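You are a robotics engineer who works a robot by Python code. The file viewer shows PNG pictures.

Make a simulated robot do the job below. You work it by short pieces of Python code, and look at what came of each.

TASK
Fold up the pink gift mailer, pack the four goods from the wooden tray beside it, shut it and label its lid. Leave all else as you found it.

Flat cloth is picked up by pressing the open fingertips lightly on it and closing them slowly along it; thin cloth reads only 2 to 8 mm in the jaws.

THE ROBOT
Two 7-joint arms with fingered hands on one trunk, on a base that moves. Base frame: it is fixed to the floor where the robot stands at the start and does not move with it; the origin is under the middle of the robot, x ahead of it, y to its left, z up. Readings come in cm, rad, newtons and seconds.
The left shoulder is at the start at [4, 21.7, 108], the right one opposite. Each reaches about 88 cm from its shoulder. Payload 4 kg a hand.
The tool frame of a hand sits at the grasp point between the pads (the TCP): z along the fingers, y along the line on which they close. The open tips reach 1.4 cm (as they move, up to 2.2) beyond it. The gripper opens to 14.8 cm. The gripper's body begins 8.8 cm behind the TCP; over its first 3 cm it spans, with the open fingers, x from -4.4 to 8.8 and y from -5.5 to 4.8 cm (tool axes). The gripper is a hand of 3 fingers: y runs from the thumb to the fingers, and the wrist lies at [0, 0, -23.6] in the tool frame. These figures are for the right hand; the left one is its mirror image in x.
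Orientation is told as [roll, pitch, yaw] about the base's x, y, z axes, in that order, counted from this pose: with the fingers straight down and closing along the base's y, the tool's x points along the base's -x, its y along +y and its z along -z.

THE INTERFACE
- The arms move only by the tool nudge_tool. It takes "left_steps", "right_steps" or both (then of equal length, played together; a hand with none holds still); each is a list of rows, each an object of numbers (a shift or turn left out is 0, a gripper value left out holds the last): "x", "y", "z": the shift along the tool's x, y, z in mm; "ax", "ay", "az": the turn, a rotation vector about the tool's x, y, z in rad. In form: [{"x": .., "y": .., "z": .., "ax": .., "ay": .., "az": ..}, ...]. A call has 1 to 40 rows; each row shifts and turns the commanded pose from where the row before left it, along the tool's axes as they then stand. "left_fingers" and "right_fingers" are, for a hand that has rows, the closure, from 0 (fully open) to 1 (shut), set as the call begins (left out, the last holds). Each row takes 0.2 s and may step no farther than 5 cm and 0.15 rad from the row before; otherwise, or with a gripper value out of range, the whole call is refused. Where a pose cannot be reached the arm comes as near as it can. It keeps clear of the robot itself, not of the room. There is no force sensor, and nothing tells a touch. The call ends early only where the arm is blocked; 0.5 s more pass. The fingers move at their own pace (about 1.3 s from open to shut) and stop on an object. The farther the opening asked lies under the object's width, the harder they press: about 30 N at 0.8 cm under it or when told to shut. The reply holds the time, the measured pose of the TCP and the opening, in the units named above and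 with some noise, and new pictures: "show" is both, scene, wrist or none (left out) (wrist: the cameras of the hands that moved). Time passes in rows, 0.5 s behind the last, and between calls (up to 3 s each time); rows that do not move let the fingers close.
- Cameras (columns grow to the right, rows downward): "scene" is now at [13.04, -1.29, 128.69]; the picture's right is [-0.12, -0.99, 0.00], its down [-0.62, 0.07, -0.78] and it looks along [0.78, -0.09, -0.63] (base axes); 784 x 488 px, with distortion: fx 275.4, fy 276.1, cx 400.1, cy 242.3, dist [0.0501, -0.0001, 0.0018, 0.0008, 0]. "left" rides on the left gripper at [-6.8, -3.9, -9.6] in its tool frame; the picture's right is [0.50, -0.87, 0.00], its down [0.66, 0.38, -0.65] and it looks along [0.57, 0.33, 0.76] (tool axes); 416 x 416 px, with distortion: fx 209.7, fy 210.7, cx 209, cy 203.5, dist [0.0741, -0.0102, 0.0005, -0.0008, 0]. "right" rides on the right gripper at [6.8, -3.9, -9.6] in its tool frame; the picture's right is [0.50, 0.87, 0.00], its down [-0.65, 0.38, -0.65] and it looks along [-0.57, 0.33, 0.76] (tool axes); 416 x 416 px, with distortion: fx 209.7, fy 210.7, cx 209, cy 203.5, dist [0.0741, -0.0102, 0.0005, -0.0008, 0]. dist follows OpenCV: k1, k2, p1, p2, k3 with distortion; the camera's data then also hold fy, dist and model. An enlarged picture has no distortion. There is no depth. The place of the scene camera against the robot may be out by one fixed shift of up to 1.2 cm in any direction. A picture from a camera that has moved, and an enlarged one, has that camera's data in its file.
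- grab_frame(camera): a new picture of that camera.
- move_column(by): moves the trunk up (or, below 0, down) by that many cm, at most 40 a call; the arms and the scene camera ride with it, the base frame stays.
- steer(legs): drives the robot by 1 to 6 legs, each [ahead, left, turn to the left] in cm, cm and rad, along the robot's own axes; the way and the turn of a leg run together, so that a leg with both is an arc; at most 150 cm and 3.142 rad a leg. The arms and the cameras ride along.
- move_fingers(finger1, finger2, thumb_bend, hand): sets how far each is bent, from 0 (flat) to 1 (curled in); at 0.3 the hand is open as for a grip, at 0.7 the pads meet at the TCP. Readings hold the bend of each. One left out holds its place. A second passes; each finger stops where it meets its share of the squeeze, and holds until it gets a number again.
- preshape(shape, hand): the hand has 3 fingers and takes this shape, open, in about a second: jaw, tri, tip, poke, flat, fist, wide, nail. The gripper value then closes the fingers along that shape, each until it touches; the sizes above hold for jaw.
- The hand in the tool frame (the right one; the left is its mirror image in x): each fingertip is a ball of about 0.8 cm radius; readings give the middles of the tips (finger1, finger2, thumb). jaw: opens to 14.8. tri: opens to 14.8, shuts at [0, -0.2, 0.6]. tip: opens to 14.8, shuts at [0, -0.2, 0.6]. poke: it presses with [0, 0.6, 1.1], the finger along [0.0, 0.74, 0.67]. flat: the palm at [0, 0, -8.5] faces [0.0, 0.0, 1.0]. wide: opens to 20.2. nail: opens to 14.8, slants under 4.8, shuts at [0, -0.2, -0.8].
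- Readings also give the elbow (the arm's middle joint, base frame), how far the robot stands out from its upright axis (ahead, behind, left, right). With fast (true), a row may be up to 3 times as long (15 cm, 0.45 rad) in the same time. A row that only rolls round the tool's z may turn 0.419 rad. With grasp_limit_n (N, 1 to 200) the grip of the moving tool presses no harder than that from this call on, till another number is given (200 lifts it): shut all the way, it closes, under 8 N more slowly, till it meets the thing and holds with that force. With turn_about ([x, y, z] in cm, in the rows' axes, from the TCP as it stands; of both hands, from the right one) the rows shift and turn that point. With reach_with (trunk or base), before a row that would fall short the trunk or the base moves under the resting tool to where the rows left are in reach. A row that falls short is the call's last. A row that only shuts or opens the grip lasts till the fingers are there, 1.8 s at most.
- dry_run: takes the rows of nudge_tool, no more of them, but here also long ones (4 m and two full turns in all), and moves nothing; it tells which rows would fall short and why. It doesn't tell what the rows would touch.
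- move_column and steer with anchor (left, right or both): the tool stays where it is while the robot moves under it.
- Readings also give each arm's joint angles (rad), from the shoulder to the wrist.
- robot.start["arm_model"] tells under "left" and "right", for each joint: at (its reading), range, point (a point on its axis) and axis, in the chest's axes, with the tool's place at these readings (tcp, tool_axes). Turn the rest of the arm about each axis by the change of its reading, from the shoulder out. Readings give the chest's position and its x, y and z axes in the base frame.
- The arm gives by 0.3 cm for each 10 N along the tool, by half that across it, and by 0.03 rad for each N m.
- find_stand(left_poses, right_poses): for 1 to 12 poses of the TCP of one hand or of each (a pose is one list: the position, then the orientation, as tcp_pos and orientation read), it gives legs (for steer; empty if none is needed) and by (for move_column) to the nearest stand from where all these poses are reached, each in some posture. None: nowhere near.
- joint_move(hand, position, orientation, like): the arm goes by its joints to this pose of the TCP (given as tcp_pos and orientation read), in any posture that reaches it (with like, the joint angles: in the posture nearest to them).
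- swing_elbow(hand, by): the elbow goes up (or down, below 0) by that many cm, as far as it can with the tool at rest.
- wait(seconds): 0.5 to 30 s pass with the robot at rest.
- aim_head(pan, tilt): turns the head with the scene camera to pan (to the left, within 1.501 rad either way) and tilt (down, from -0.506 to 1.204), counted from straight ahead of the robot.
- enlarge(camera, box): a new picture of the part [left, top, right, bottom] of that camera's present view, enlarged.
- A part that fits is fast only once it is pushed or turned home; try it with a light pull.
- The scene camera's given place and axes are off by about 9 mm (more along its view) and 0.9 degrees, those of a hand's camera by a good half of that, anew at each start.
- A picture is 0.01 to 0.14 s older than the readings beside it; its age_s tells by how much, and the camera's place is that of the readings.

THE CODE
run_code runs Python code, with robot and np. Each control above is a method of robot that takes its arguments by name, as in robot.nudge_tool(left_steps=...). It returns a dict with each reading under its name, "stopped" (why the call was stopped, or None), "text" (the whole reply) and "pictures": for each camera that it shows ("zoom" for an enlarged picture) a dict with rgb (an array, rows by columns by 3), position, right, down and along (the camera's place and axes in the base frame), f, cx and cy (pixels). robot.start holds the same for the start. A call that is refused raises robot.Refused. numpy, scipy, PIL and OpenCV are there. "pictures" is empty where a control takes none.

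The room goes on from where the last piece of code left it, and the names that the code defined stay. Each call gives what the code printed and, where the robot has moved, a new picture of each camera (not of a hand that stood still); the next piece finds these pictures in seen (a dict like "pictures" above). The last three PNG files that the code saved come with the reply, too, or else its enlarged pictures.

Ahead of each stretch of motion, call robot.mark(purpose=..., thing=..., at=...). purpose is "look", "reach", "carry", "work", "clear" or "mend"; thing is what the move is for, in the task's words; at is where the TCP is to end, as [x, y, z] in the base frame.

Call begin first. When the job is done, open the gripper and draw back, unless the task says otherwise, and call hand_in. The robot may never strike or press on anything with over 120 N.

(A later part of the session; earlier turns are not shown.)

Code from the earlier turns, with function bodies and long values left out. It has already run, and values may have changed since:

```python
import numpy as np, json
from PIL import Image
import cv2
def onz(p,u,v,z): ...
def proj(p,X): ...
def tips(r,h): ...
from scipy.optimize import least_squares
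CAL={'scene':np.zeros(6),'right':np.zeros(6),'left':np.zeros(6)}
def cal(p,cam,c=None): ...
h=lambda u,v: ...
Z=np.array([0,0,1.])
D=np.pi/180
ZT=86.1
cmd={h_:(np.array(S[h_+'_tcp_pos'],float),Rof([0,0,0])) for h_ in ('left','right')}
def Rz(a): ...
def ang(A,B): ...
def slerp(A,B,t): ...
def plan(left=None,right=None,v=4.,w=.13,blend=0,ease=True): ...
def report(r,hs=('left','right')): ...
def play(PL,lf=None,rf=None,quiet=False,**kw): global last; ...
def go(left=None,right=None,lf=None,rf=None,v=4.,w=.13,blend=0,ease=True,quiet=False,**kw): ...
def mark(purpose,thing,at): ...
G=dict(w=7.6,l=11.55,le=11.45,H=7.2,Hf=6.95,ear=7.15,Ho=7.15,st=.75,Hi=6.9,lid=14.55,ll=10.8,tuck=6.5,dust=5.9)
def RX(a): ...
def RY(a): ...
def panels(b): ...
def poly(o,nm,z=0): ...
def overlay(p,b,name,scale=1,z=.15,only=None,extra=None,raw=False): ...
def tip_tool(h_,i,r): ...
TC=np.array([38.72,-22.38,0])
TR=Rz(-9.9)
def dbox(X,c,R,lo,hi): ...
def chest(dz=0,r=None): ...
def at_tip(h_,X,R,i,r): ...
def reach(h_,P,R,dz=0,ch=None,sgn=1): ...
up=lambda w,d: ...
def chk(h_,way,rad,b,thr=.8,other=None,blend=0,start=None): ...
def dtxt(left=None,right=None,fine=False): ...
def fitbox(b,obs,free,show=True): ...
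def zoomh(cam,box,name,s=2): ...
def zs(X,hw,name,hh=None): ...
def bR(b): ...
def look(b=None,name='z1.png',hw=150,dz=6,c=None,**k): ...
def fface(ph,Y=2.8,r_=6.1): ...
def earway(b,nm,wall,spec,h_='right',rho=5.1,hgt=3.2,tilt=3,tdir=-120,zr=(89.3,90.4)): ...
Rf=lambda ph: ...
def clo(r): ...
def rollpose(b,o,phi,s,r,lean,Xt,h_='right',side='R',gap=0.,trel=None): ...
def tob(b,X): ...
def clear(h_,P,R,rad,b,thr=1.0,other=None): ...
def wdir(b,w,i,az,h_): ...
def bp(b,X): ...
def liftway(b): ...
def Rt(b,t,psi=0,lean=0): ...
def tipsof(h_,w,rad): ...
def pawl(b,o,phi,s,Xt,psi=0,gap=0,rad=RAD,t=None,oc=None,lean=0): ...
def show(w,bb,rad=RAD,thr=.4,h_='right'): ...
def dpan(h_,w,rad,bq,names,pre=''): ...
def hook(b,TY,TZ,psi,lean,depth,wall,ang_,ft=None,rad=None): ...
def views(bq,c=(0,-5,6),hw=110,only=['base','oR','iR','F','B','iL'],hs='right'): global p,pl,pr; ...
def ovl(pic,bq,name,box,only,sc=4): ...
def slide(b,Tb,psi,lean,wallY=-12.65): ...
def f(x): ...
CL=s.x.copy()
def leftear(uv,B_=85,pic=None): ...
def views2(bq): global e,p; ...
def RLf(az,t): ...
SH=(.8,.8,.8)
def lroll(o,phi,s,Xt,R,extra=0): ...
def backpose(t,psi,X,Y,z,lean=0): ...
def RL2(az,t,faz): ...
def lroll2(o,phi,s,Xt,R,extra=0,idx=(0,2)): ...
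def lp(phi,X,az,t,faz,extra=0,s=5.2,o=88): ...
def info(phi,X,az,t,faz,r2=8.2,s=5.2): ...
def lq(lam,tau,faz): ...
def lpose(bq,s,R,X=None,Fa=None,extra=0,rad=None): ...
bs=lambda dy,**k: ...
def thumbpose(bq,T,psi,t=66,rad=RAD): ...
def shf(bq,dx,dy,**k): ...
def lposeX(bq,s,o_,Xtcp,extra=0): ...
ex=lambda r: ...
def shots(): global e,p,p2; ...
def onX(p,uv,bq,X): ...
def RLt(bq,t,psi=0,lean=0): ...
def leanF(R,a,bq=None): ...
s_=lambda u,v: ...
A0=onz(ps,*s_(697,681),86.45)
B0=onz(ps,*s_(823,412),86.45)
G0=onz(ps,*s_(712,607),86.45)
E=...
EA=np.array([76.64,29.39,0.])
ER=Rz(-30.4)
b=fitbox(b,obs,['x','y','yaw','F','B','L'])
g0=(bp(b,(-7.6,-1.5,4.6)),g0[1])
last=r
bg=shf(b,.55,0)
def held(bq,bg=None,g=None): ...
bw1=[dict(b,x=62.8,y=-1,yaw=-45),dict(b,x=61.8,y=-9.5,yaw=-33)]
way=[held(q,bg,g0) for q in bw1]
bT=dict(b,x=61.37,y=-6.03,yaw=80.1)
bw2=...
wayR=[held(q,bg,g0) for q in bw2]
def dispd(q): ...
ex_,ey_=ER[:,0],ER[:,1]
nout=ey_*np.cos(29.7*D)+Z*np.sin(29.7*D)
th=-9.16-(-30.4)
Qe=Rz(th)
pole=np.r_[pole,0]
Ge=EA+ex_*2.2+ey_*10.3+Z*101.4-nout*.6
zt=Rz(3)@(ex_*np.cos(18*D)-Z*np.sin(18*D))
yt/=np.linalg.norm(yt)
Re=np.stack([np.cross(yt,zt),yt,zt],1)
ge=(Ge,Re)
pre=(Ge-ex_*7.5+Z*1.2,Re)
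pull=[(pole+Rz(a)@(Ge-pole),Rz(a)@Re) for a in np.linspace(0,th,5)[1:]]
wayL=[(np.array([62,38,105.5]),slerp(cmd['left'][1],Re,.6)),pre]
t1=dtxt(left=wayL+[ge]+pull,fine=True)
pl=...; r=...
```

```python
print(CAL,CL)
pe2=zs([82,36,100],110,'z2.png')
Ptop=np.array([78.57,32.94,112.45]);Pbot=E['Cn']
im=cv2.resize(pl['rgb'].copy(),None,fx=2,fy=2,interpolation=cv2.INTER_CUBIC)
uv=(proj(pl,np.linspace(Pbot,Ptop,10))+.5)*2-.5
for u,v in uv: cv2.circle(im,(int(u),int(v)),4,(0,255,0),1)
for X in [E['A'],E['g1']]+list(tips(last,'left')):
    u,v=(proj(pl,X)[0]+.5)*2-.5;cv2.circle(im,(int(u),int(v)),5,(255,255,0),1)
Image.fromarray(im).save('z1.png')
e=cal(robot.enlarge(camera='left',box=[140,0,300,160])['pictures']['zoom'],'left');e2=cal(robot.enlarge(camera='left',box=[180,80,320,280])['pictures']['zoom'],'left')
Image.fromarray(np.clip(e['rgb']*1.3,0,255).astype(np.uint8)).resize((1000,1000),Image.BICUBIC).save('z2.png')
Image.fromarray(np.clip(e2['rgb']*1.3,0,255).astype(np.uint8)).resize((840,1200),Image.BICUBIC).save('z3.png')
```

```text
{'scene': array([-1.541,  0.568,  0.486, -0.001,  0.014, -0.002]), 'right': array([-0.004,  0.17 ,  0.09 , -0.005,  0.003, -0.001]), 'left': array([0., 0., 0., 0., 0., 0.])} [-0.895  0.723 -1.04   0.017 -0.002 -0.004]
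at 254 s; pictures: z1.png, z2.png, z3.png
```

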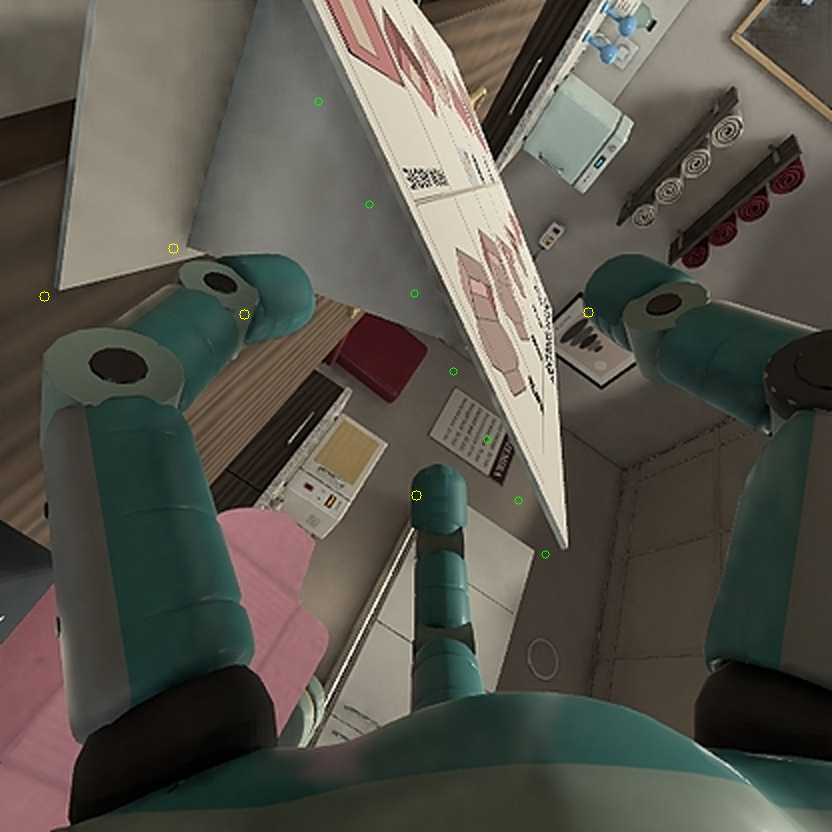

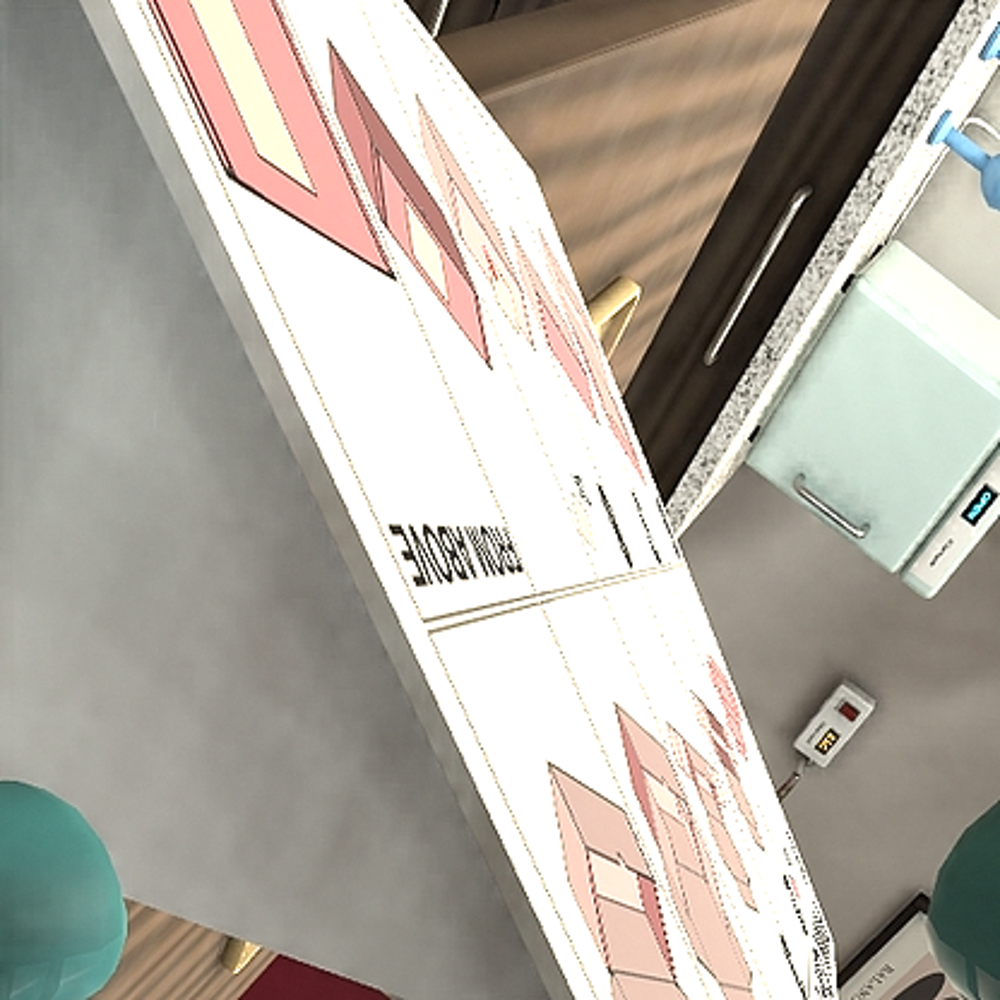

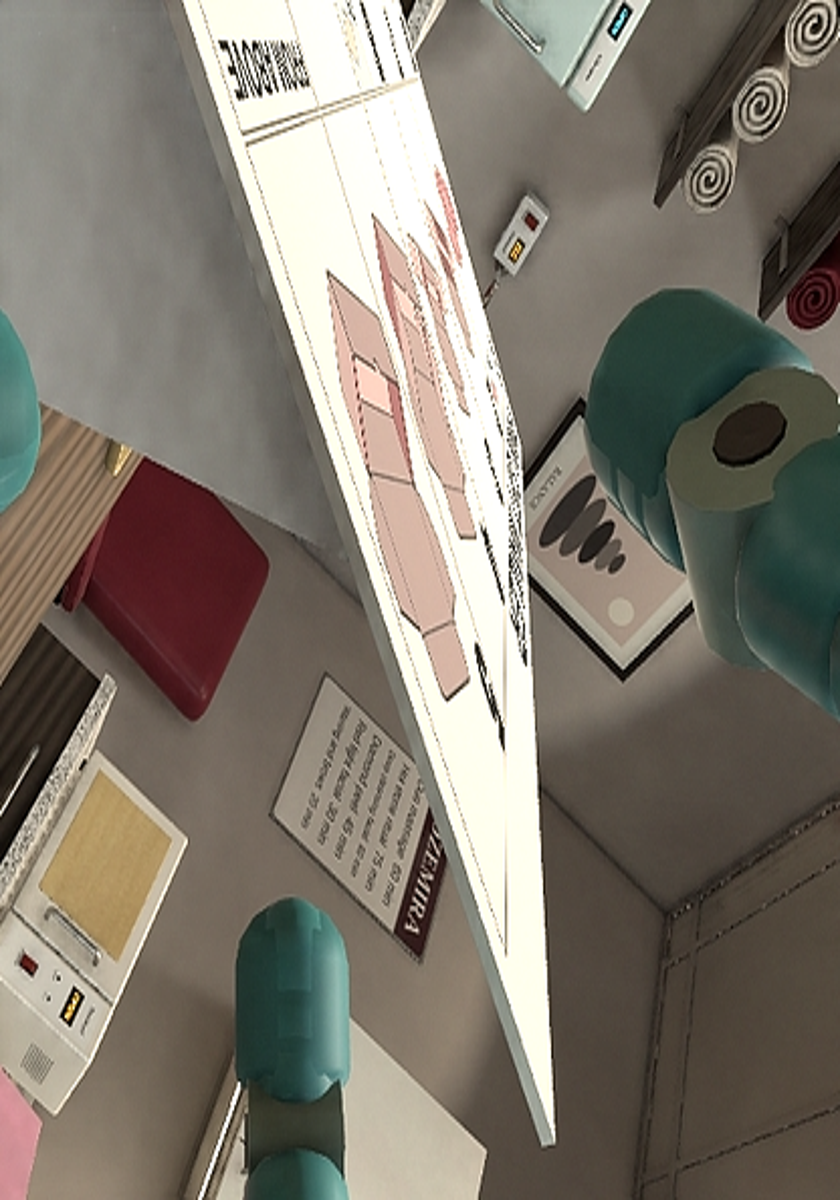

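```python
raw=robot.enlarge(camera='left',box=[0,0,416,416])['pictures']['zoom']
tp=tips(last,'left')
pts=[(tp[0],(272,295)),(tp[1],(439,492)),(tp[2],(622,296)),(E['A'],(62,288)),(E['g1'],(188,246)),(Ptop,(565,547))]
for c in (np.zeros(6),CL):
    q=cal(raw,'left',c);print([np.round((proj(q,X)[0]+.5)*2-.5-uv).tolist() for X,uv in pts])
f=lambda c:np.r_[np.concatenate([((proj(cal(raw,'left',c),X)[0]+.5)*2-.5-uv)*w_ for (X,uv),w_ in zip(pts,(1,1,1,.7,.7,.4))])/4,c[:3]/.5,c[3:]/.01]
s=least_squares(f,np.zeros(6));print(np.round(s.x,3),np.round(s.fun*4,0))
CL2=s.x
def rect_panel(EAq,ERq,name,cl,cam='left',boxes=None,res=34):
    ex,ey=ERq[:,0],ERq[:,1];P0=EAq+ey*19.1+Z*86.5;upv=-ey*np.sin(29.7*D)+Z*np.cos(29.7*D)
    U,V=np.meshgrid(np.arange(43,-1.5,-1/res),np.arange(31,-1,-1/res));X=P0+U[...,None]*ex+V[...,None]*upv
    out=np.zeros(X.shape,np.uint8)
    for bx in boxes:
        q=cal(robot.enlarge(camera=cam,box=bx)['pictures']['zoom'],cam,cl);uv=proj(q,X.reshape(-1,3)).reshape(*U.shape,2).astype(np.float32)
        m=(uv[...,0]>1)&(uv[...,1]>1)&(uv[...,0]<q['rgb'].shape[1]-2)&(uv[...,1]<q['rgb'].shape[0]-2)
        out[m]=cv2.remap(q['rgb'],uv[...,0],uv[...,1],cv2.INTER_CUBIC)[m]
    Image.fromarray(out).save(name)
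rect_panel(EA,ER,'z1.png',CL2,boxes=[[120,0,330,290]]+[[x,y,x+70,y+70] for y in (0,65,130,195) for x in (160,225)])
```

```text
[[-27.0, 20.0], [-22.0, 4.0], [-34.0, 16.0], [-17.0, 8.0], [-14.0, 2.0], [-19.0, 8.0]]
[[22.0, 9.0], [2.0, -12.0], [-15.0, 7.0], [22.0, 6.0], [12.0, 5.0], [-6.0, -5.0]]
[-0.663  0.395  0.236  0.004 -0.007 -0.002] [-0.  3. -1. -4.  0.  0. -1.  1. -0. -2. -0.  1. -5.  3.  2.  2. -3. -1.]
at 254 s; pictures: z1.png
```

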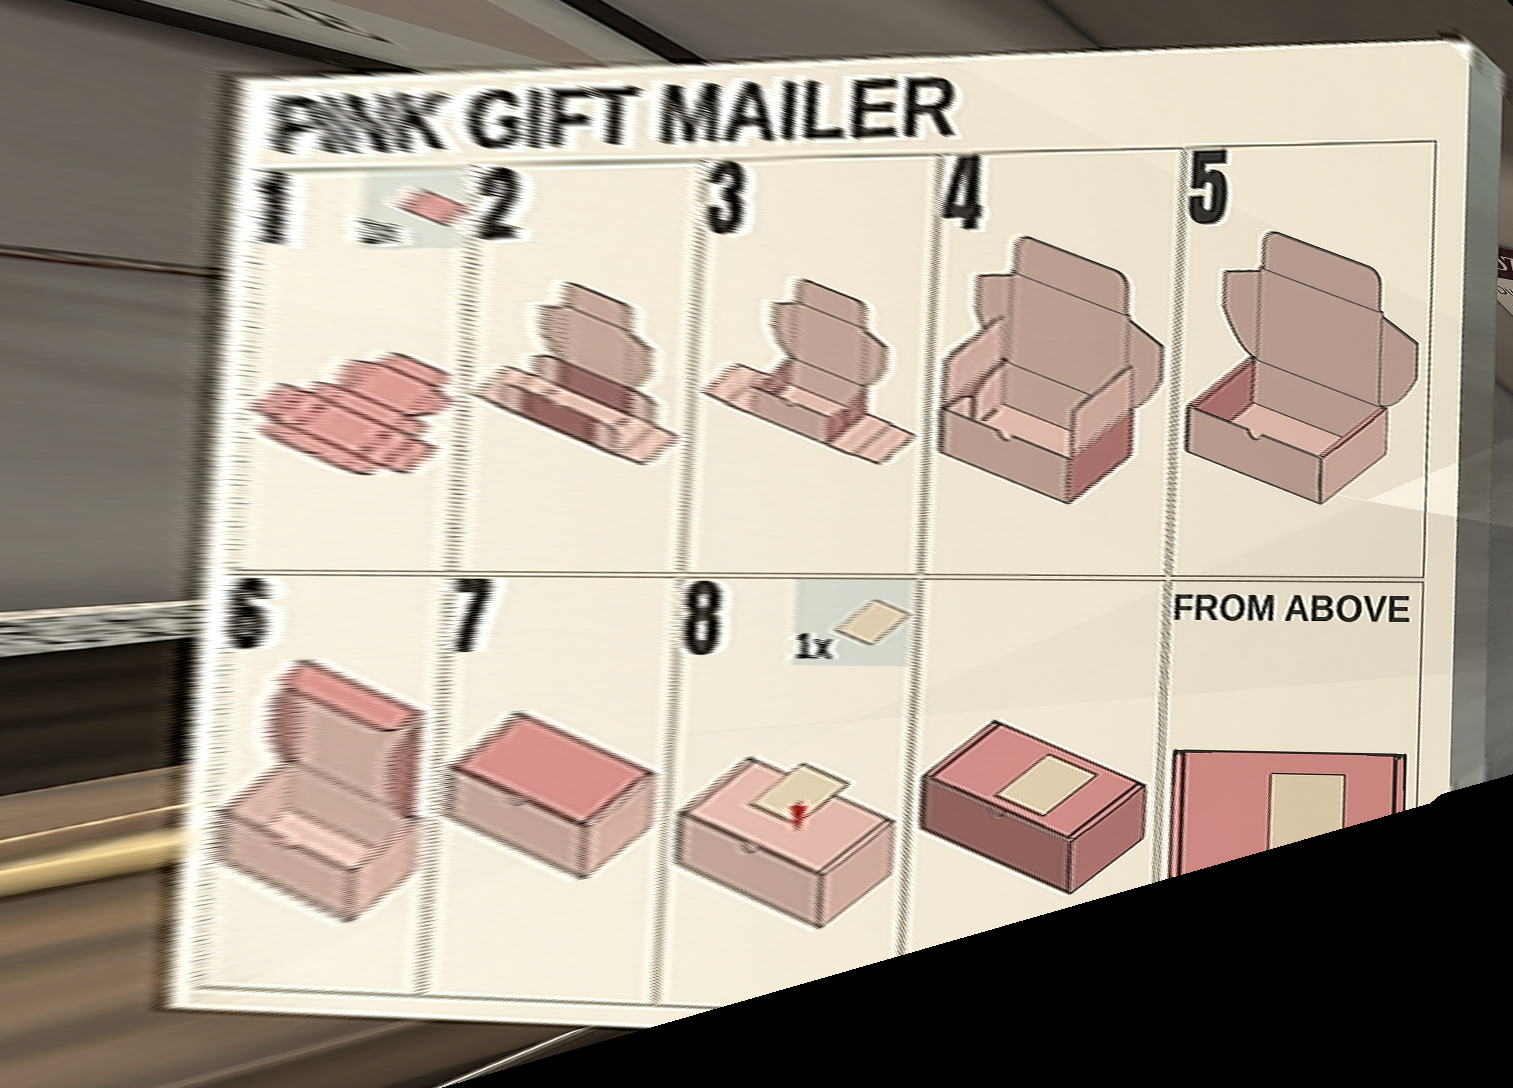

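```python
CAL['left']=CL2
mark('mend','easel',ge[0])
r=go(left=[ge],v=2.5)
print([np.round([(x-EA)@ex_,(x-(EA+ey_*18.9+Z*86.45))@nout,x[2]],1) for x in tips(last,'left')])
r=robot.nudge_tool(left_steps=[{}],left_fingers=1.);last=r;report(r,['left'])
pe=zs([88,30,95],110,'z2.png');Image.fromarray(cv2.resize(pe['rgb'],None,fx=2,fy=2,interpolation=cv2.INTER_CUBIC)).save('z2.png')
```

```text
left tcp [ 83.67  36.88 101.87] err [0.184 0.169 0.767] rot [ 0.006 -0.003 -0.002] gap 8.32 bend [0.48, 0.47, 0.47]
   tips [[82.65, 37.29, 97.04], [82.89, 32.41, 104.09], [86.7, 40.15, 104.05]] q [1.461, 0.881, -1.587, 1.023, -0.668, 0.438, -0.155]
[array([ 1.2, -2.6, 97. ]), array([  3.9,  -2.7, 104.1]), array([  3.2,   4.8, 104.1])]
left tcp [ 83.68  36.85 101.84] err [0.194 0.139 0.737] rot [ 0.006 -0.003 -0.002] gap 0.29 bend [0.7, 0.71, 0.67]
   tips [[83.98, 36.68, 101.03], [84.06, 36.07, 101.92], [84.71, 37.49, 102.29]] q [1.461, 0.881, -1.587, 1.023, -0.668, 0.436, -0.154]
at 260 s; pictures: scene, left, z2.png
```

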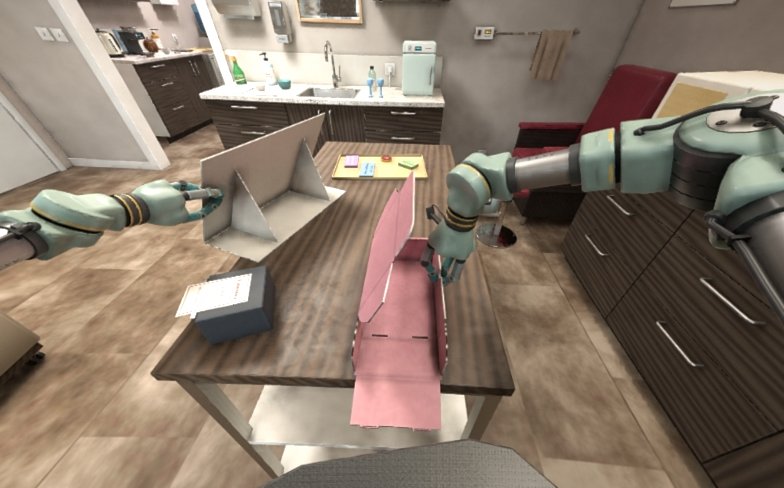

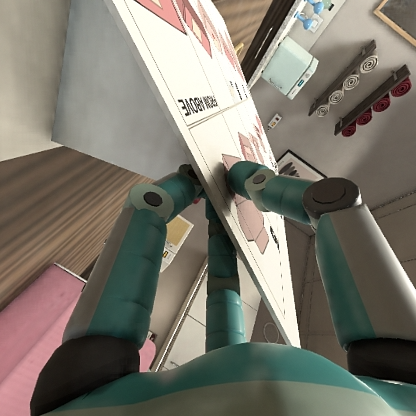

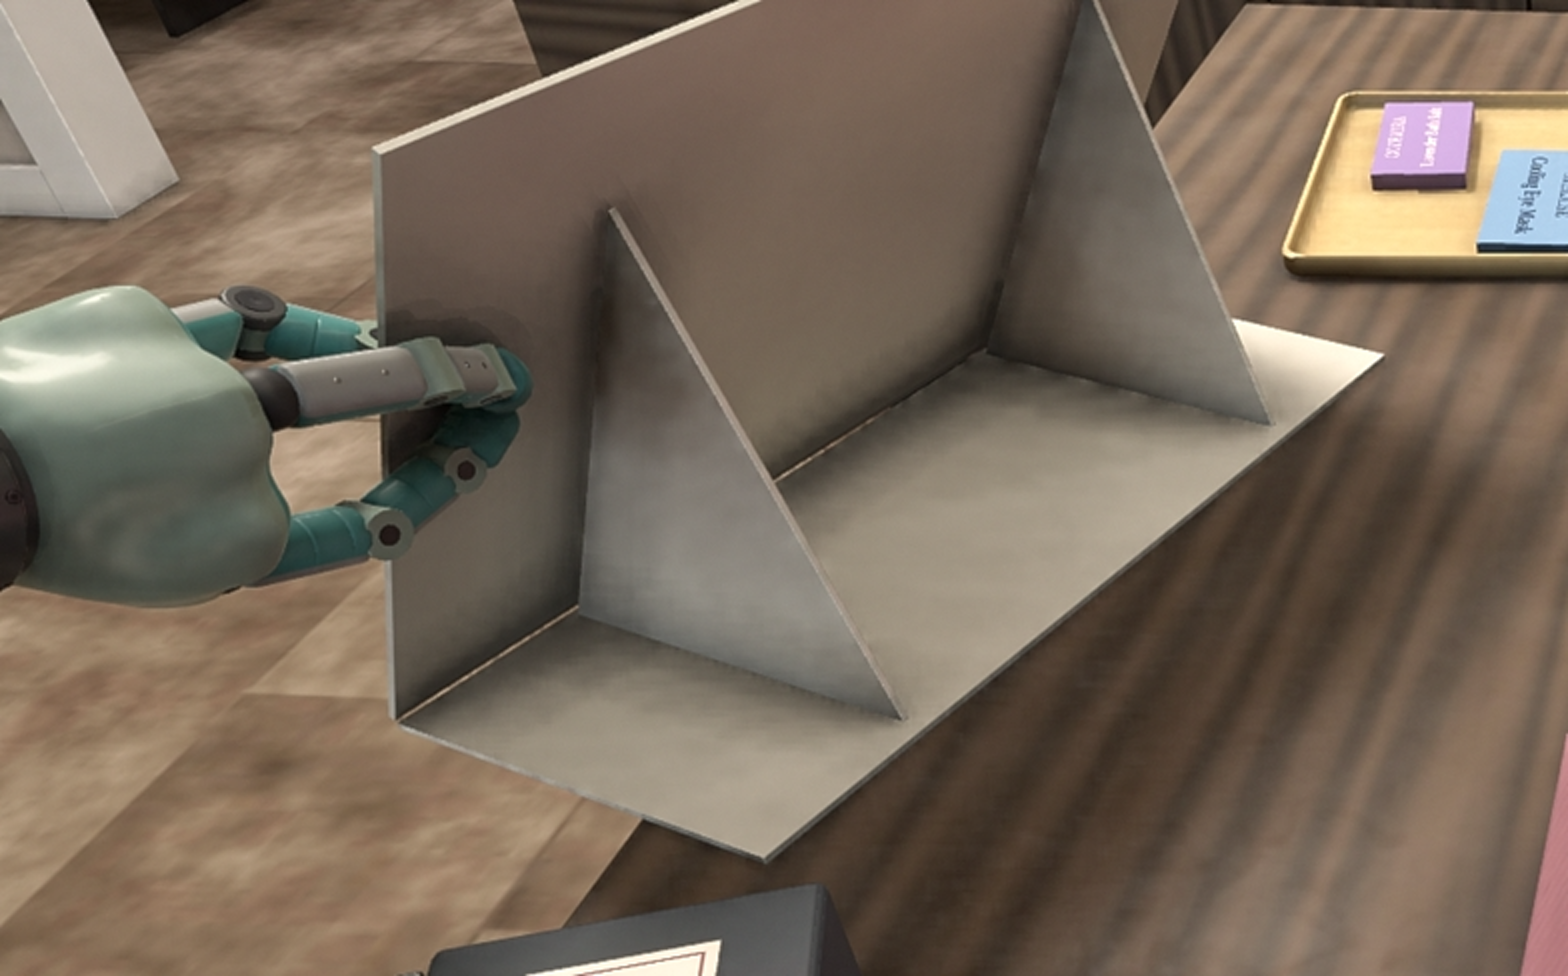

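```python
pull=[(pole+Rz(a)@(Ge-pole),Rz(a)@Re) for a in np.linspace(0,th+.4,7)[1:]]
mark('mend','easel',pull[-1][0])
r=go(left=pull,v=1.6,w=.06)
pe=zs([88,22,92],110,'z2.png')
im=cv2.resize(pe['rgb'].copy(),None,fx=2,fy=2,interpolation=cv2.INTER_CUBIC)
for X in (A0,B0,G0):
    u,v=(proj(pe,X)[0]+.5)*2-.5;cv2.circle(im,(int(u),int(v)),6,(255,0,0),2)
Image.fromarray(im).save('z2.png')
```

```text
left tcp [ 75.54  23.59 101.75] err [0.013 0.174 0.647] rot [ 0.012 -0.004  0.001] gap 0.44 bend [0.71, 0.71, 0.67]
   tips [[75.82, 23.54, 101.07], [76.07, 23.2, 101.9], [76.16, 24.35, 102.11]] q [1.82, 0.782, -2.164, 1.88, 0.365, -1.028, 0.084]
at 263 s; pictures: scene, left, z2.png
```

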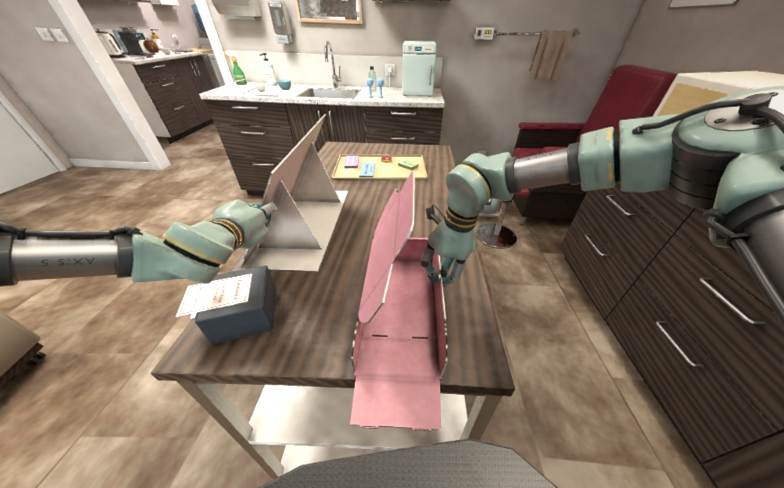

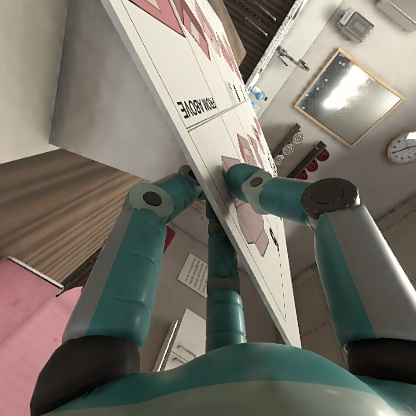

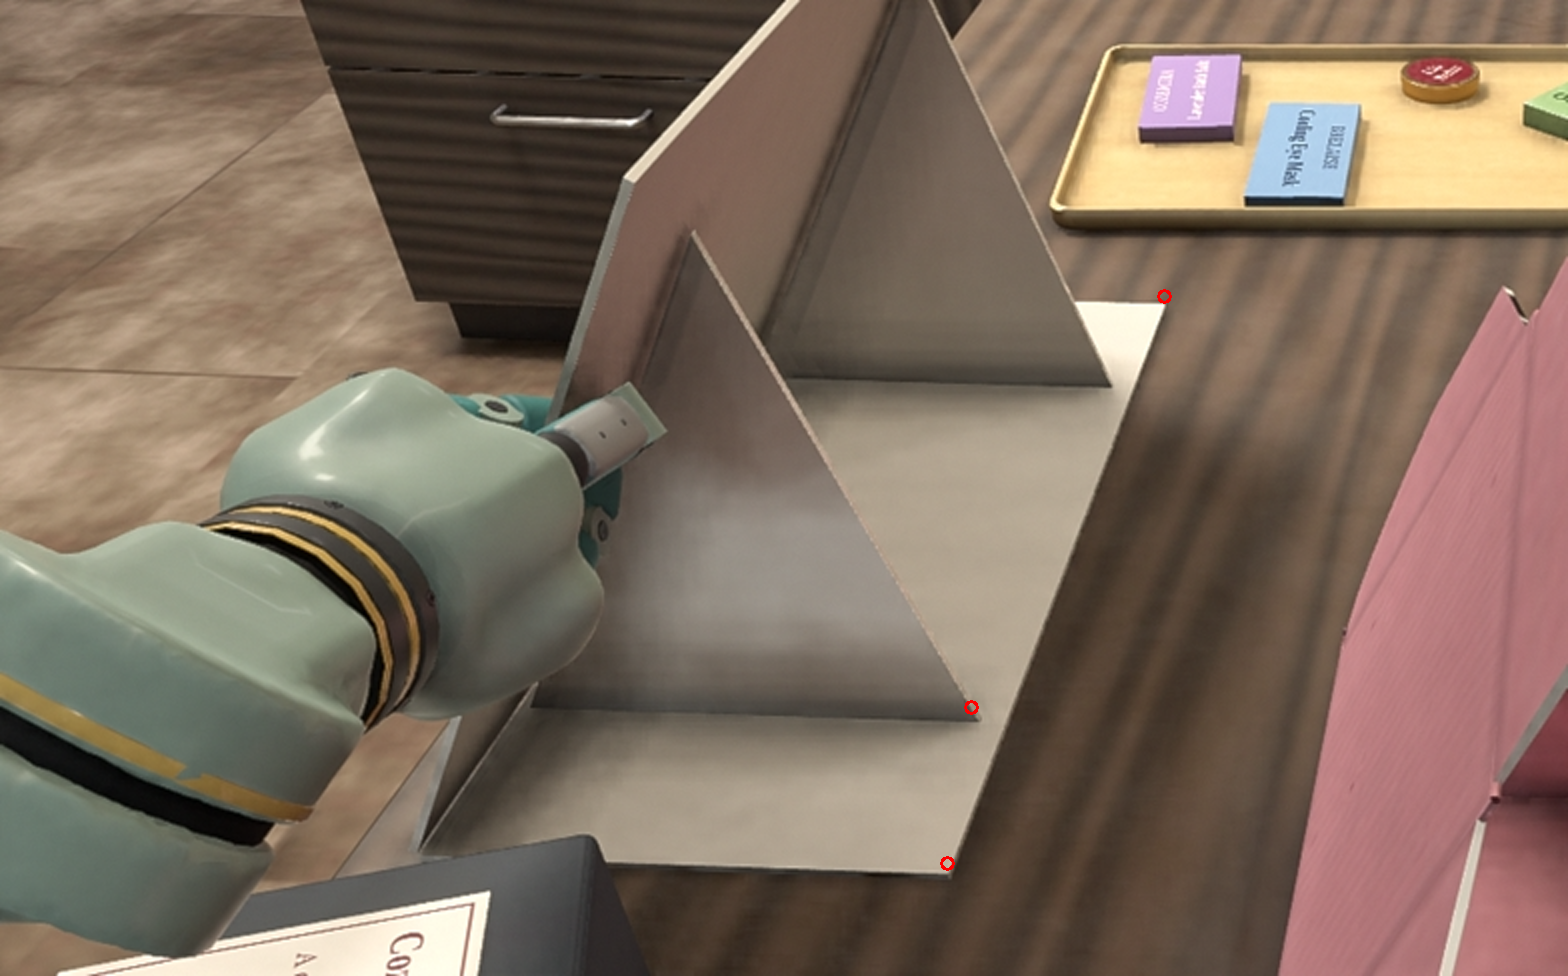

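```python
EA=onz(pe,*h(951,875),86.45)*[1,1,0];Bq=onz(pe,*h(1166,304),86.45);ER=Rz(np.degrees(np.arctan2(*(Bq-EA)[1::-1])));print(EA,Bq)
pw=zs(bp(bT,(0,10,4)),150,'z1.png',hh=140);Image.fromarray(cv2.resize(pw['rgb'],None,fx=2,fy=2,interpolation=cv2.INTER_CUBIC)).save('z1.png');print(pw['rgb'].shape)
```

```text
[71.33  14.198  0.   ] [112.73    7.561  86.45 ]
(488, 784, 3)
at 263 s; pictures: z1.png
```

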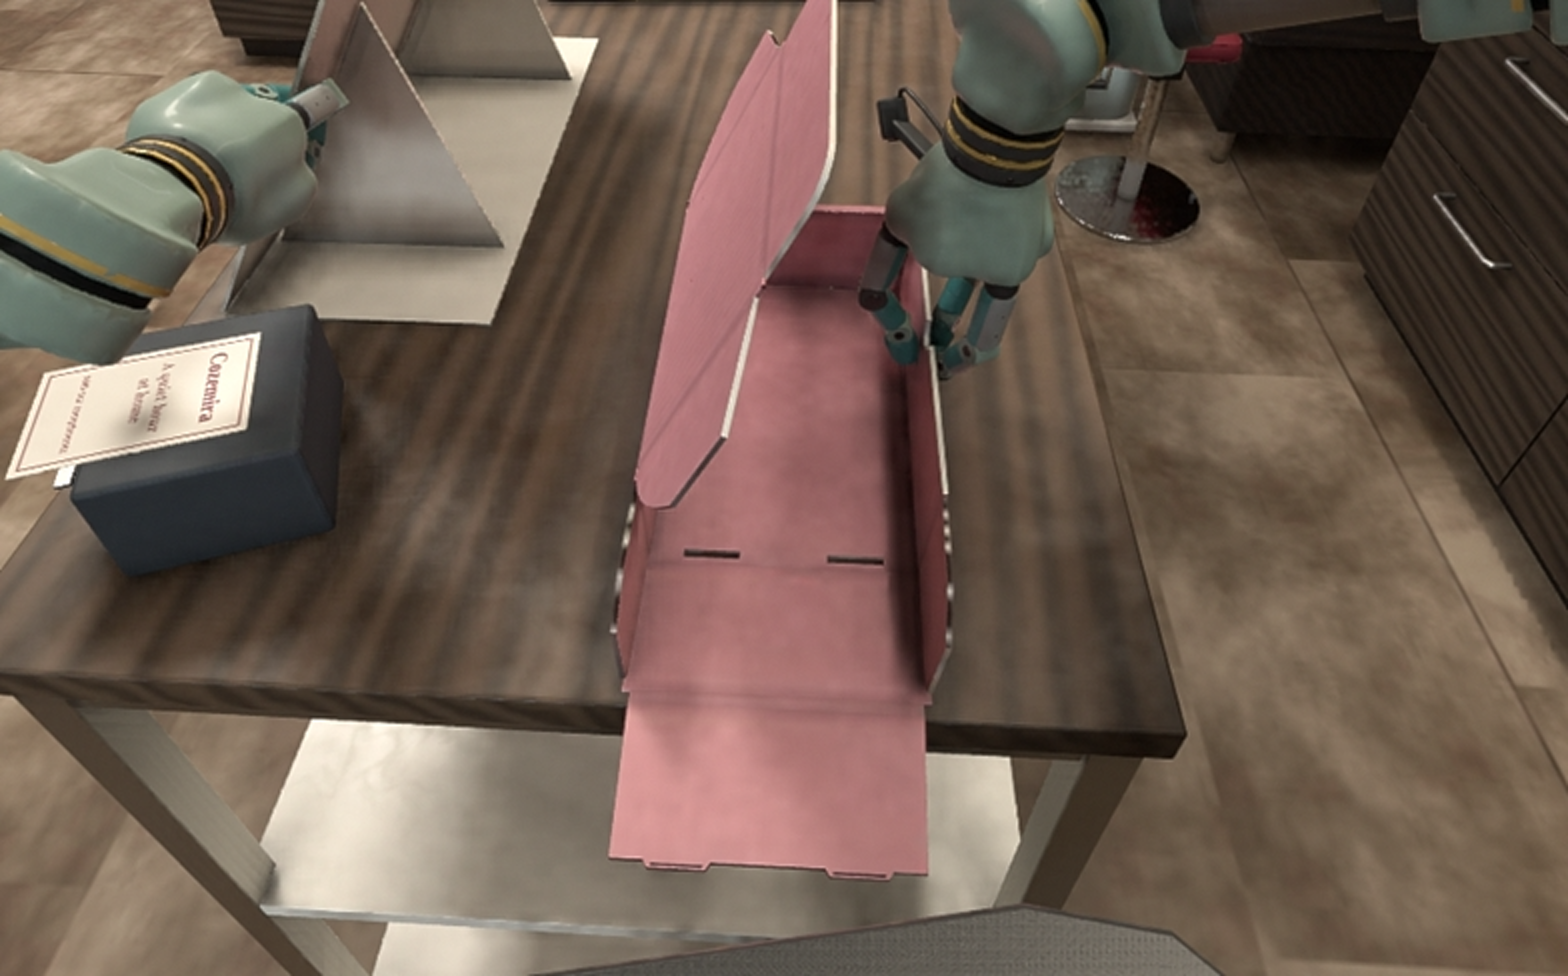

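```python
obs=[(pw,'iL',G['Hi'],7.03,h(928,874),.15),(pw,'iL',G['Hi'],-7.03,h(609,857),.15),(pw,'oL',G['Ho'],7.7,h(932,704),.15),(pw,'oL',G['Ho'],-7.7,h(622,692),.15),
(pw,'base',4.03,11.1,h(712,553),.15),(pw,'base',-4.03,11.1,h(855,560),.15),(pw,'eFL',7.15,5.3,h(949,637),0),(pw,'eBL',7.15,-5.3,h(613,631),0),(pw,'F',G['Hf'],-G['le'],h(945,493),0),(pw,'B',G['H'],G['le'],h(637,483),0),
(pw,'dL',5.9,-11.9,h(724,436),0),(pw,'dL',5.9,-6.6,h(676,503),0),(pw,'lid',G['lid'],10.8,h(762,290),0),(pw,'dR',5.9,11.9,h(770,33),0)]
b=fitbox(dict(bT,B=90),obs,['x','y','yaw','F','B','L','oL']);b['oL']=0;BOX=b
overlay(pw,b,'z1.png',2)
print('table edge in box Y',tob(b,TC)[1],tob(b,TC+TR@[0,30,0])[1])
for nm,uv in (('lab a',(260,333)),('lab b',(247,430)),('lab c',(7,477)),('lab d',(44,372))): print(nm,[np.round(onz(pw,*h(*uv),z),2).tolist() for z in (94.6,)])
```

```text
{'x': 61.53, 'y': -5.69, 'yaw': 80.7, 'F': 85.52, 'B': 90.6, 'L': 26.21, 'oL': -0.86} res [-0.   0.4  0.8  1.5 -1.  -1.8  0.8 -2.3 -0.7  1.1 -0.4  0.4  0.4  4.1  1.2  0.1 -0.6  0.4 -0.5 -1.2  0.9 -2.3 -1.  -1.7  0.5  0.4 -1.1  2.2]
table edge in box Y 19.81 19.5
lab a [[63.57, 25.14, 94.6]]
lab b [[56.22, 23.79, 94.6]]
lab c [[54.5, 34.73, 94.6]]
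lab d [[61.76, 36.09, 94.6]]
at 263 s; pictures: z1.png
```

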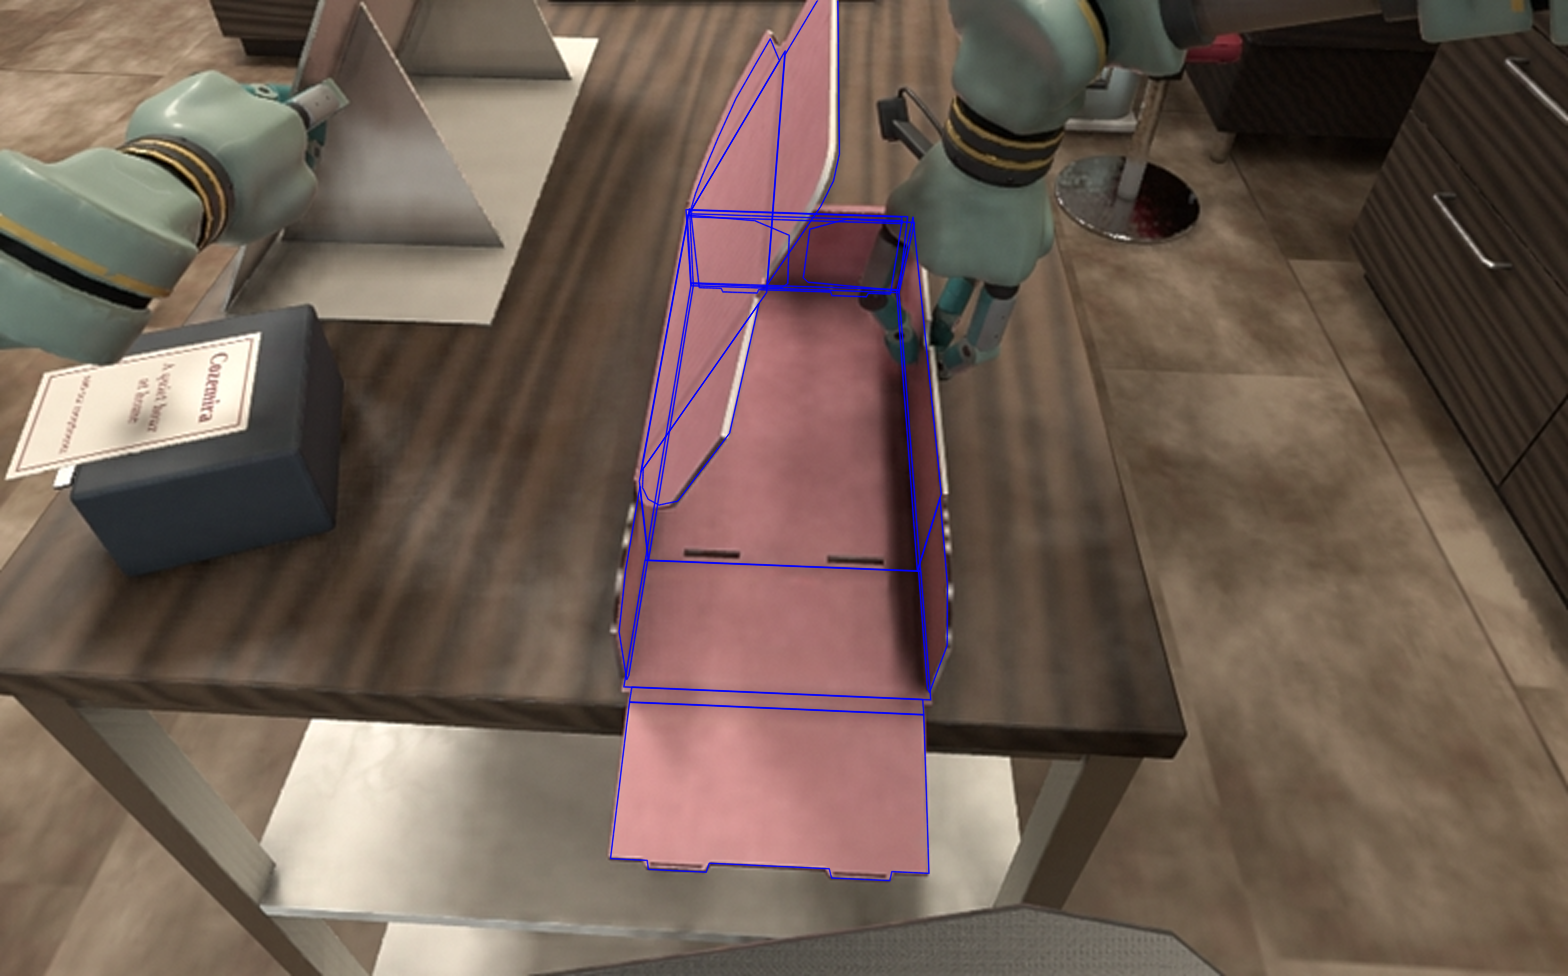

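```python
def chest_at(x,y,hd,z=None):
    c0,_=chest();R=Rz(hd);return np.array([x,y,z or c0[2]])+R@[.42,-.3,0],R
ST=(42.3,-58.9,62);chS=chest_at(*ST)
def RH(bq,lam,tau,caz,h_='right'):
    """wrist leans lam to the front and tau to the right (-Y); camera toward azimuth caz"""
    Q=RY(-lam)@RX(tau);faz=caz+180;return wdir(bq,Q@[0,0,1],1,Q@[np.cos(faz*D),np.sin(faz*D),0],h_)
def tipdown(bq,X,Y,R,h_='right'):
    tp=np.array([R@tip_tool(h_,i,.6) for i in range(3)]);return (bp(bq,(X,Y,.95))-R@[0,0,.6]+Z*((R@[0,0,.6])[2]-tp[:,2].min()),R)
b0=dict(b,L=26,F=86);bB=dict(b,L=-8,F=86)
for lam,tau in ((14,22),(18,25),(10,28)):
  for caz in range(90,271,30):
    w=tipdown(b,-2,-.5,RH(b,lam,tau,caz));c=clear('right',*w,SH,b0,2.5);c.pop('base',0);c.pop('table',0)
    print(lam,tau,caz,c,reach('right',*w,ch=chS)[:70])
```

```text
14 22 90 {'F': ('f2p', 0.09), 'sR': ('palm', 2.39), 'iR': ('palm', 2.39), 'tuck': ('wrist', 0.19)} d=52 sw [-10, 150] best 90 mg 0.66 q [1.46, 0.26, -1.62, 1.48, -1.94, 
14 22 120 {'F': ('f2p', -0.35), 'tuck': ('wrist', 0.22)} d=52 sw [-10, 140] best 110 mg 0.42 q [1.66, 0.22, -1.95, 1.48, -1.59,
14 22 150 {'F': ('f2p', 0.35), 'tuck': ('wrist', 0.18)} d=52 sw [-10, 150] best 50 mg 0.23 q [1.06, 0.15, -0.96, 1.48, -2.63, 
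14 22 180 {'F': ('f0p', 1.49), 'tuck': ('wrist', 0.17)} d=52 sw [-10, 150] best 70 mg 0.57 q [1.25, 0.24, -1.28, 1.48, -2.27, 
14 22 210 {'F': ('f0p', 0.09), 'sR': ('palm', 2.39), 'iR': ('palm', 2.39), 'tuck': ('wrist', 0.19)} d=52 sw [-10, 150] best 90 mg 0.66 q [1.46, 0.26, -1.62, 1.48, -1.94, 
14 22 240 {'F': ('cam', -1.0), 'eFR': ('cam', -0.7), 'oR': ('cam', -0.95), 'sR': ('cam', -1.1), 'iR': ('cam', -1.08), 'tuck': ('wrist', 0.22)} d=52 sw [-10, 150] best 90 mg 0.66 q [1.46, 0.26, -1.62, 1.47, -1.94, 
14 22 270 {'F': ('f0p', 0.35), 'eFR': ('cam', -0.17), 'oR': ('cam', -0.52), 'sR': ('cam', -0.52), 'iR': ('cam', -0.13), 'tuck': ('wrist', 0.18)} d=52 sw [-10, 150] best 90 mg 0.66 q [1.46, 0.26, -1.62, 1.48, -1.94, 
18 25 90 {'F': ('f2p', -0.31), 'eFR': ('palm', 2.44), 'oR': ('palm', 2.31), 'sR': ('palm', 1.7), 'iR': ('palm', 1.7), 'tuck': ('wrist', 1.89)} d=51 sw [-10, 140] best 90 mg 0.71 q [1.44, 0.31, -1.62, 1.54, -1.94, 
18 25 120 {'F': ('f2p', -0.66), 'sR': ('palm', 2.33), 'iR': ('palm', 2.33), 'tuck': ('wrist', 1.92)} d=51 sw [-10, 140] best 110 mg 0.47 q [1.65, 0.26, -1.96, 1.54, -1.62,
18 25 150 {'F': ('f2p', -0.04), 'tuck': ('wrist', 1.88)} d=51 sw [-10, 140] best 50 mg 0.25 q [1.03, 0.19, -0.96, 1.54, -2.58, 
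18 25 180 {'F': ('palm', 0.89), 'oR': ('palm', 2.49), 'sR': ('palm', 1.85), 'iR': ('palm', 1.85), 'tuck': ('wrist', 1.87)} d=51 sw [-10, 140] best 70 mg 0.54 q [1.22, 0.28, -1.28, 1.54, -2.25, 
18 25 210 {'F': ('f0p', -0.31), 'eFR': ('cam', 2.26), 'oR': ('palm', 2.31), 'sR': ('palm', 1.7), 'iR': ('palm', 1.7), 'tuck': ('wrist', 1.89)} d=51 sw [-10, 140] best 90 mg 0.71 q [1.44, 0.31, -1.62, 1.54, -1.94, 
18 25 240 {'F': ('cam', -1.57), 'eFR': ('cam', -1.63), 'oR': ('cam', -1.4), 'sR': ('cam', -0.98), 'iR': ('cam', -0.88), 'tuck': ('wrist', 1.92)} d=51 sw [-10, 140] best 90 mg 0.71 q [1.44, 0.31, -1.62, 1.54, -1.94, 
18 25 270 {'F': ('f0p', -0.04), 'eFR': ('cam', -0.56), 'oR': ('cam', -0.86), 'sR': ('cam', -0.86), 'iR': ('cam', -0.18), 'tuck': ('wrist', 1.88)} d=51 sw [-10, 140] best 90 mg 0.71 q [1.44, 0.31, -1.62, 1.54, -1.94, 
10 28 90 {'F': ('f2p', 0.4), 'eFR': ('palm', 2.04), 'oR': ('palm', 1.91), 'sR': ('palm', 1.33), 'iR': ('palm', 1.33), 'lid': ('wrist', 1.23), 'tuck': ('wrist', -0.76), 'dR': ('wrist', 1.78)} d=54 sw [-10, 140] best 90 mg 0.67 q [1.45, 0.27, -1.62, 1.38, -1.74, 
10 28 120 {'F': ('f2p', -0.08), 'oR': ('palm', 2.39), 'sR': ('palm', 1.81), 'iR': ('palm', 1.81), 'lid': ('wrist', 1.2), 'tuck': ('wrist', -0.72), 'dR': ('wrist', 1.74)} d=54 sw [-10, 130] best 100 mg 0.21 q [1.55, 0.25, -1.79, 1.38, -1.55,
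10 28 150 {'F': ('f2p', 0.61), 'sR': ('palm', 2.45), 'iR': ('palm', 2.45), 'lid': ('wrist', 1.21), 'tuck': ('wrist', -0.74), 'dR': ('wrist', 1.76)} d=54 sw [-10, 140] best 50 mg 0.33 q [1.07, 0.16, -0.95, 1.38, -2.47, 
10 28 180 {'F': ('palm', 1.89), 'eFR': ('palm', 2.28), 'oR': ('palm', 2.16), 'sR': ('palm', 1.55), 'iR': ('palm', 1.55), 'lid': ('wrist', 1.23), 'tuck': ('wrist', -0.76), 'dR': ('wrist', 1.78)} d=54 sw [-10, 140] best 70 mg 0.64 q [1.25, 0.24, -1.27, 1.38, -2.1, 1
10 28 210 {'F': ('cam', 0.32), 'eFR': ('cam', 1.47), 'oR': ('cam', 1.71), 'sR': ('palm', 1.33), 'iR': ('palm', 1.33), 'lid': ('wrist', 1.23), 'tuck': ('wrist', -0.76), 'dR': ('wrist', 1.78)} d=54 sw [-10, 140] best 90 mg 0.67 q [1.45, 0.27, -1.62, 1.38, -1.74, 
10 28 240 {'F': ('cam', -0.59), 'eFR': ('cam', -1.42), 'oR': ('cam', -1.6), 'sR': ('cam', -1.52), 'iR': ('cam', -0.85), 'lid': ('wrist', 1.2), 'tuck': ('wrist', -0.72), 'dR': ('wrist', 1.74)} d=54 sw [-10, 140] best 90 mg 0.67 q [1.45, 0.27, -1.62, 1.38, -1.74, 
10 28 270 {'F': ('f0p', 0.61), 'eFR': ('cam', -0.47), 'eBR': ('cam', 2.49), 'oR': ('cam', -0.67), 'sR': ('cam', -0.67), 'iR': ('cam', 0.08), 'lid': ('wrist', 1.21), 'tuck': ('wrist', -0.74), 'dR': ('wrist', 1.76)} d=54 sw [-10, 140] best 90 mg 0.67 q [1.45, 0.27, -1.62, 1.38, -1.74,
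at 263 s; pictures: none, as the robot has not moved
```

```python
Pl,Rl=cmd['left'];exn=ER[:,0]
def lidhook(lam,mu,along=18.4,off=.95,Y=6.5,tau=14,r=5):
    Q=RY(-mu)@RX(-tau);R=wdir(b,Q@[0,0,1],1,Q@[-1,0,0],'left')
    T=bp(b,(7.65-along*np.sin(lam*D)-off*np.cos(lam*D),Y,7.2+along*np.cos(lam*D)-off*np.sin(lam*D)))
    return at_tip('left',T,R,1,r)
LH=(5,5,5);oth=(*cmd['right'],SH);b0=dict(b,B=90.6,L=26.2)
k0=lidhook(27,0,24.6,1.9);k1=lidhook(27,0,18.6,2.9)
W1=[(Pl-exn*7+Z*1.5,Rl)]
W2=[(np.array([61,14,115.]),slerp(Rl,k0[1],.55)),up(k0,1.5),k0,k1]
W3=[lidhook(12,-8,18.4,2.0),lidhook(-5,-17,18.4,1.3),lidhook(-22,-28,18.4,1),lidhook(-38,-38,18.4,.95)]
W4=[lidhook(-22,-30,19.5,1),lidhook(-10,-24,23,1.5),lidhook(-10,-24,26,1.5)]
print(np.degrees(ang(Rl,k0[1])),np.round(k0[0],1),np.round(W3[-1][0],1))
print(chk('left',W2,LH,b0,2.5,other=oth,blend=2,start=W1[-1]))
for w,l in zip(W3+W4,(12,-5,-22,-38,-22,-10,-10)): print(l,clear('left',*w,LH,dict(b,B=90,L=l),2.5,other=oth))
print(dtxt(left=W1+W2,fine=True));print(dtxt(left=W1+W2+W3+W4,fine=True));print(reach('left',*k1))
```

```text
66.37742729765849 [ 54.9  -4.8 115.1] [ 58.6  17.6 106. ]
{'easel': ('f1t', 2.22, 0, [68.2, 23.9, 103.3]), 'tuck': ('f1m', 1.16, 43, [55.2, -3.3, 110.3]), 'lid': ('f0t', 2.35, 44, [55.2, -3.0, 109.3]), 'dL': ('f0t', 2.38, 44, [55.2, -3.0, 109.3])}
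12 {'tuck': ('f1m', 0.61)}
-5 {'tuck': ('f1m', 0.2)}
-22 {'tuck': ('f1t', 0.08)}
-38 {'tuck': ('f1t', 0.02)}
-22 {'tuck': ('f1t', 0.08)}
-10 {'tuck': ('f1t', 1.52)}
-10 {}
every row is in reach
every row is in reach
d=49 sw [70, 170] best 100 mg 0.57 q [1.95, 0.17, -1.55, 1.62, -2.05, 1.91, 1.2]
at 263 s; pictures: scene
```

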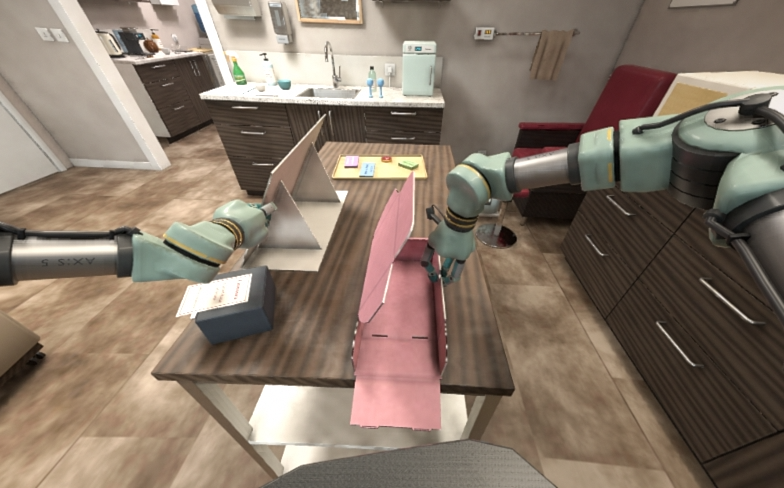

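```python
def go2(left=None,right=None,lf=None,rf=None,hold=2,**k):
    kw={x:k.pop(x) for x in ('grasp_limit_n','quiet') if x in k}
    PL=plan(left,right,k.get('v',4.),k.get('w',.13),k.get('blend',0),k.get('ease',True))
    return play({h_:[cmd[h_]]*hold+x for h_,x in PL.items()},lf,rf,**kw)
W1=[(Pl-exn*8+Z*1.5,Rl)]
mark('clear','easel',W1[0][0])
r=go2(left=W1,lf=clo(5),hold=3,v=2.5)
pe=zs([88,22,92],110,'z2.png')
im=cv2.resize(pe['rgb'].copy(),None,fx=2,fy=2,interpolation=cv2.INTER_CUBIC)
for X in (A0,B0,G0):
    u,v=(proj(pe,X)[0]+.5)*2-.5;cv2.circle(im,(int(u),int(v)),6,(255,0,0),2)
Image.fromarray(im).save('z2.png')
rect_panel(EA,ER,'z1.png',CL2,boxes=[[120,0,330,290]]+[[x,y,x+70,y+70] for y in (0,65,130,195) for x in (120,180,240)])
```

```text
left tcp [ 67.8   24.83 103.34] err [0.172 0.148 0.737] rot [ 0.007 -0.003 -0.   ] gap 8.36 bend [0.47, 0.48, 0.47]
   tips [[66.85, 24.82, 98.44], [68.74, 20.38, 105.57], [69.51, 29.03, 105.52]] q [1.89, 0.941, -2.183, 2.194, 0.421, -1.22, 0.099]
at 265 s; pictures: scene, left, z2.png, z1.png
```

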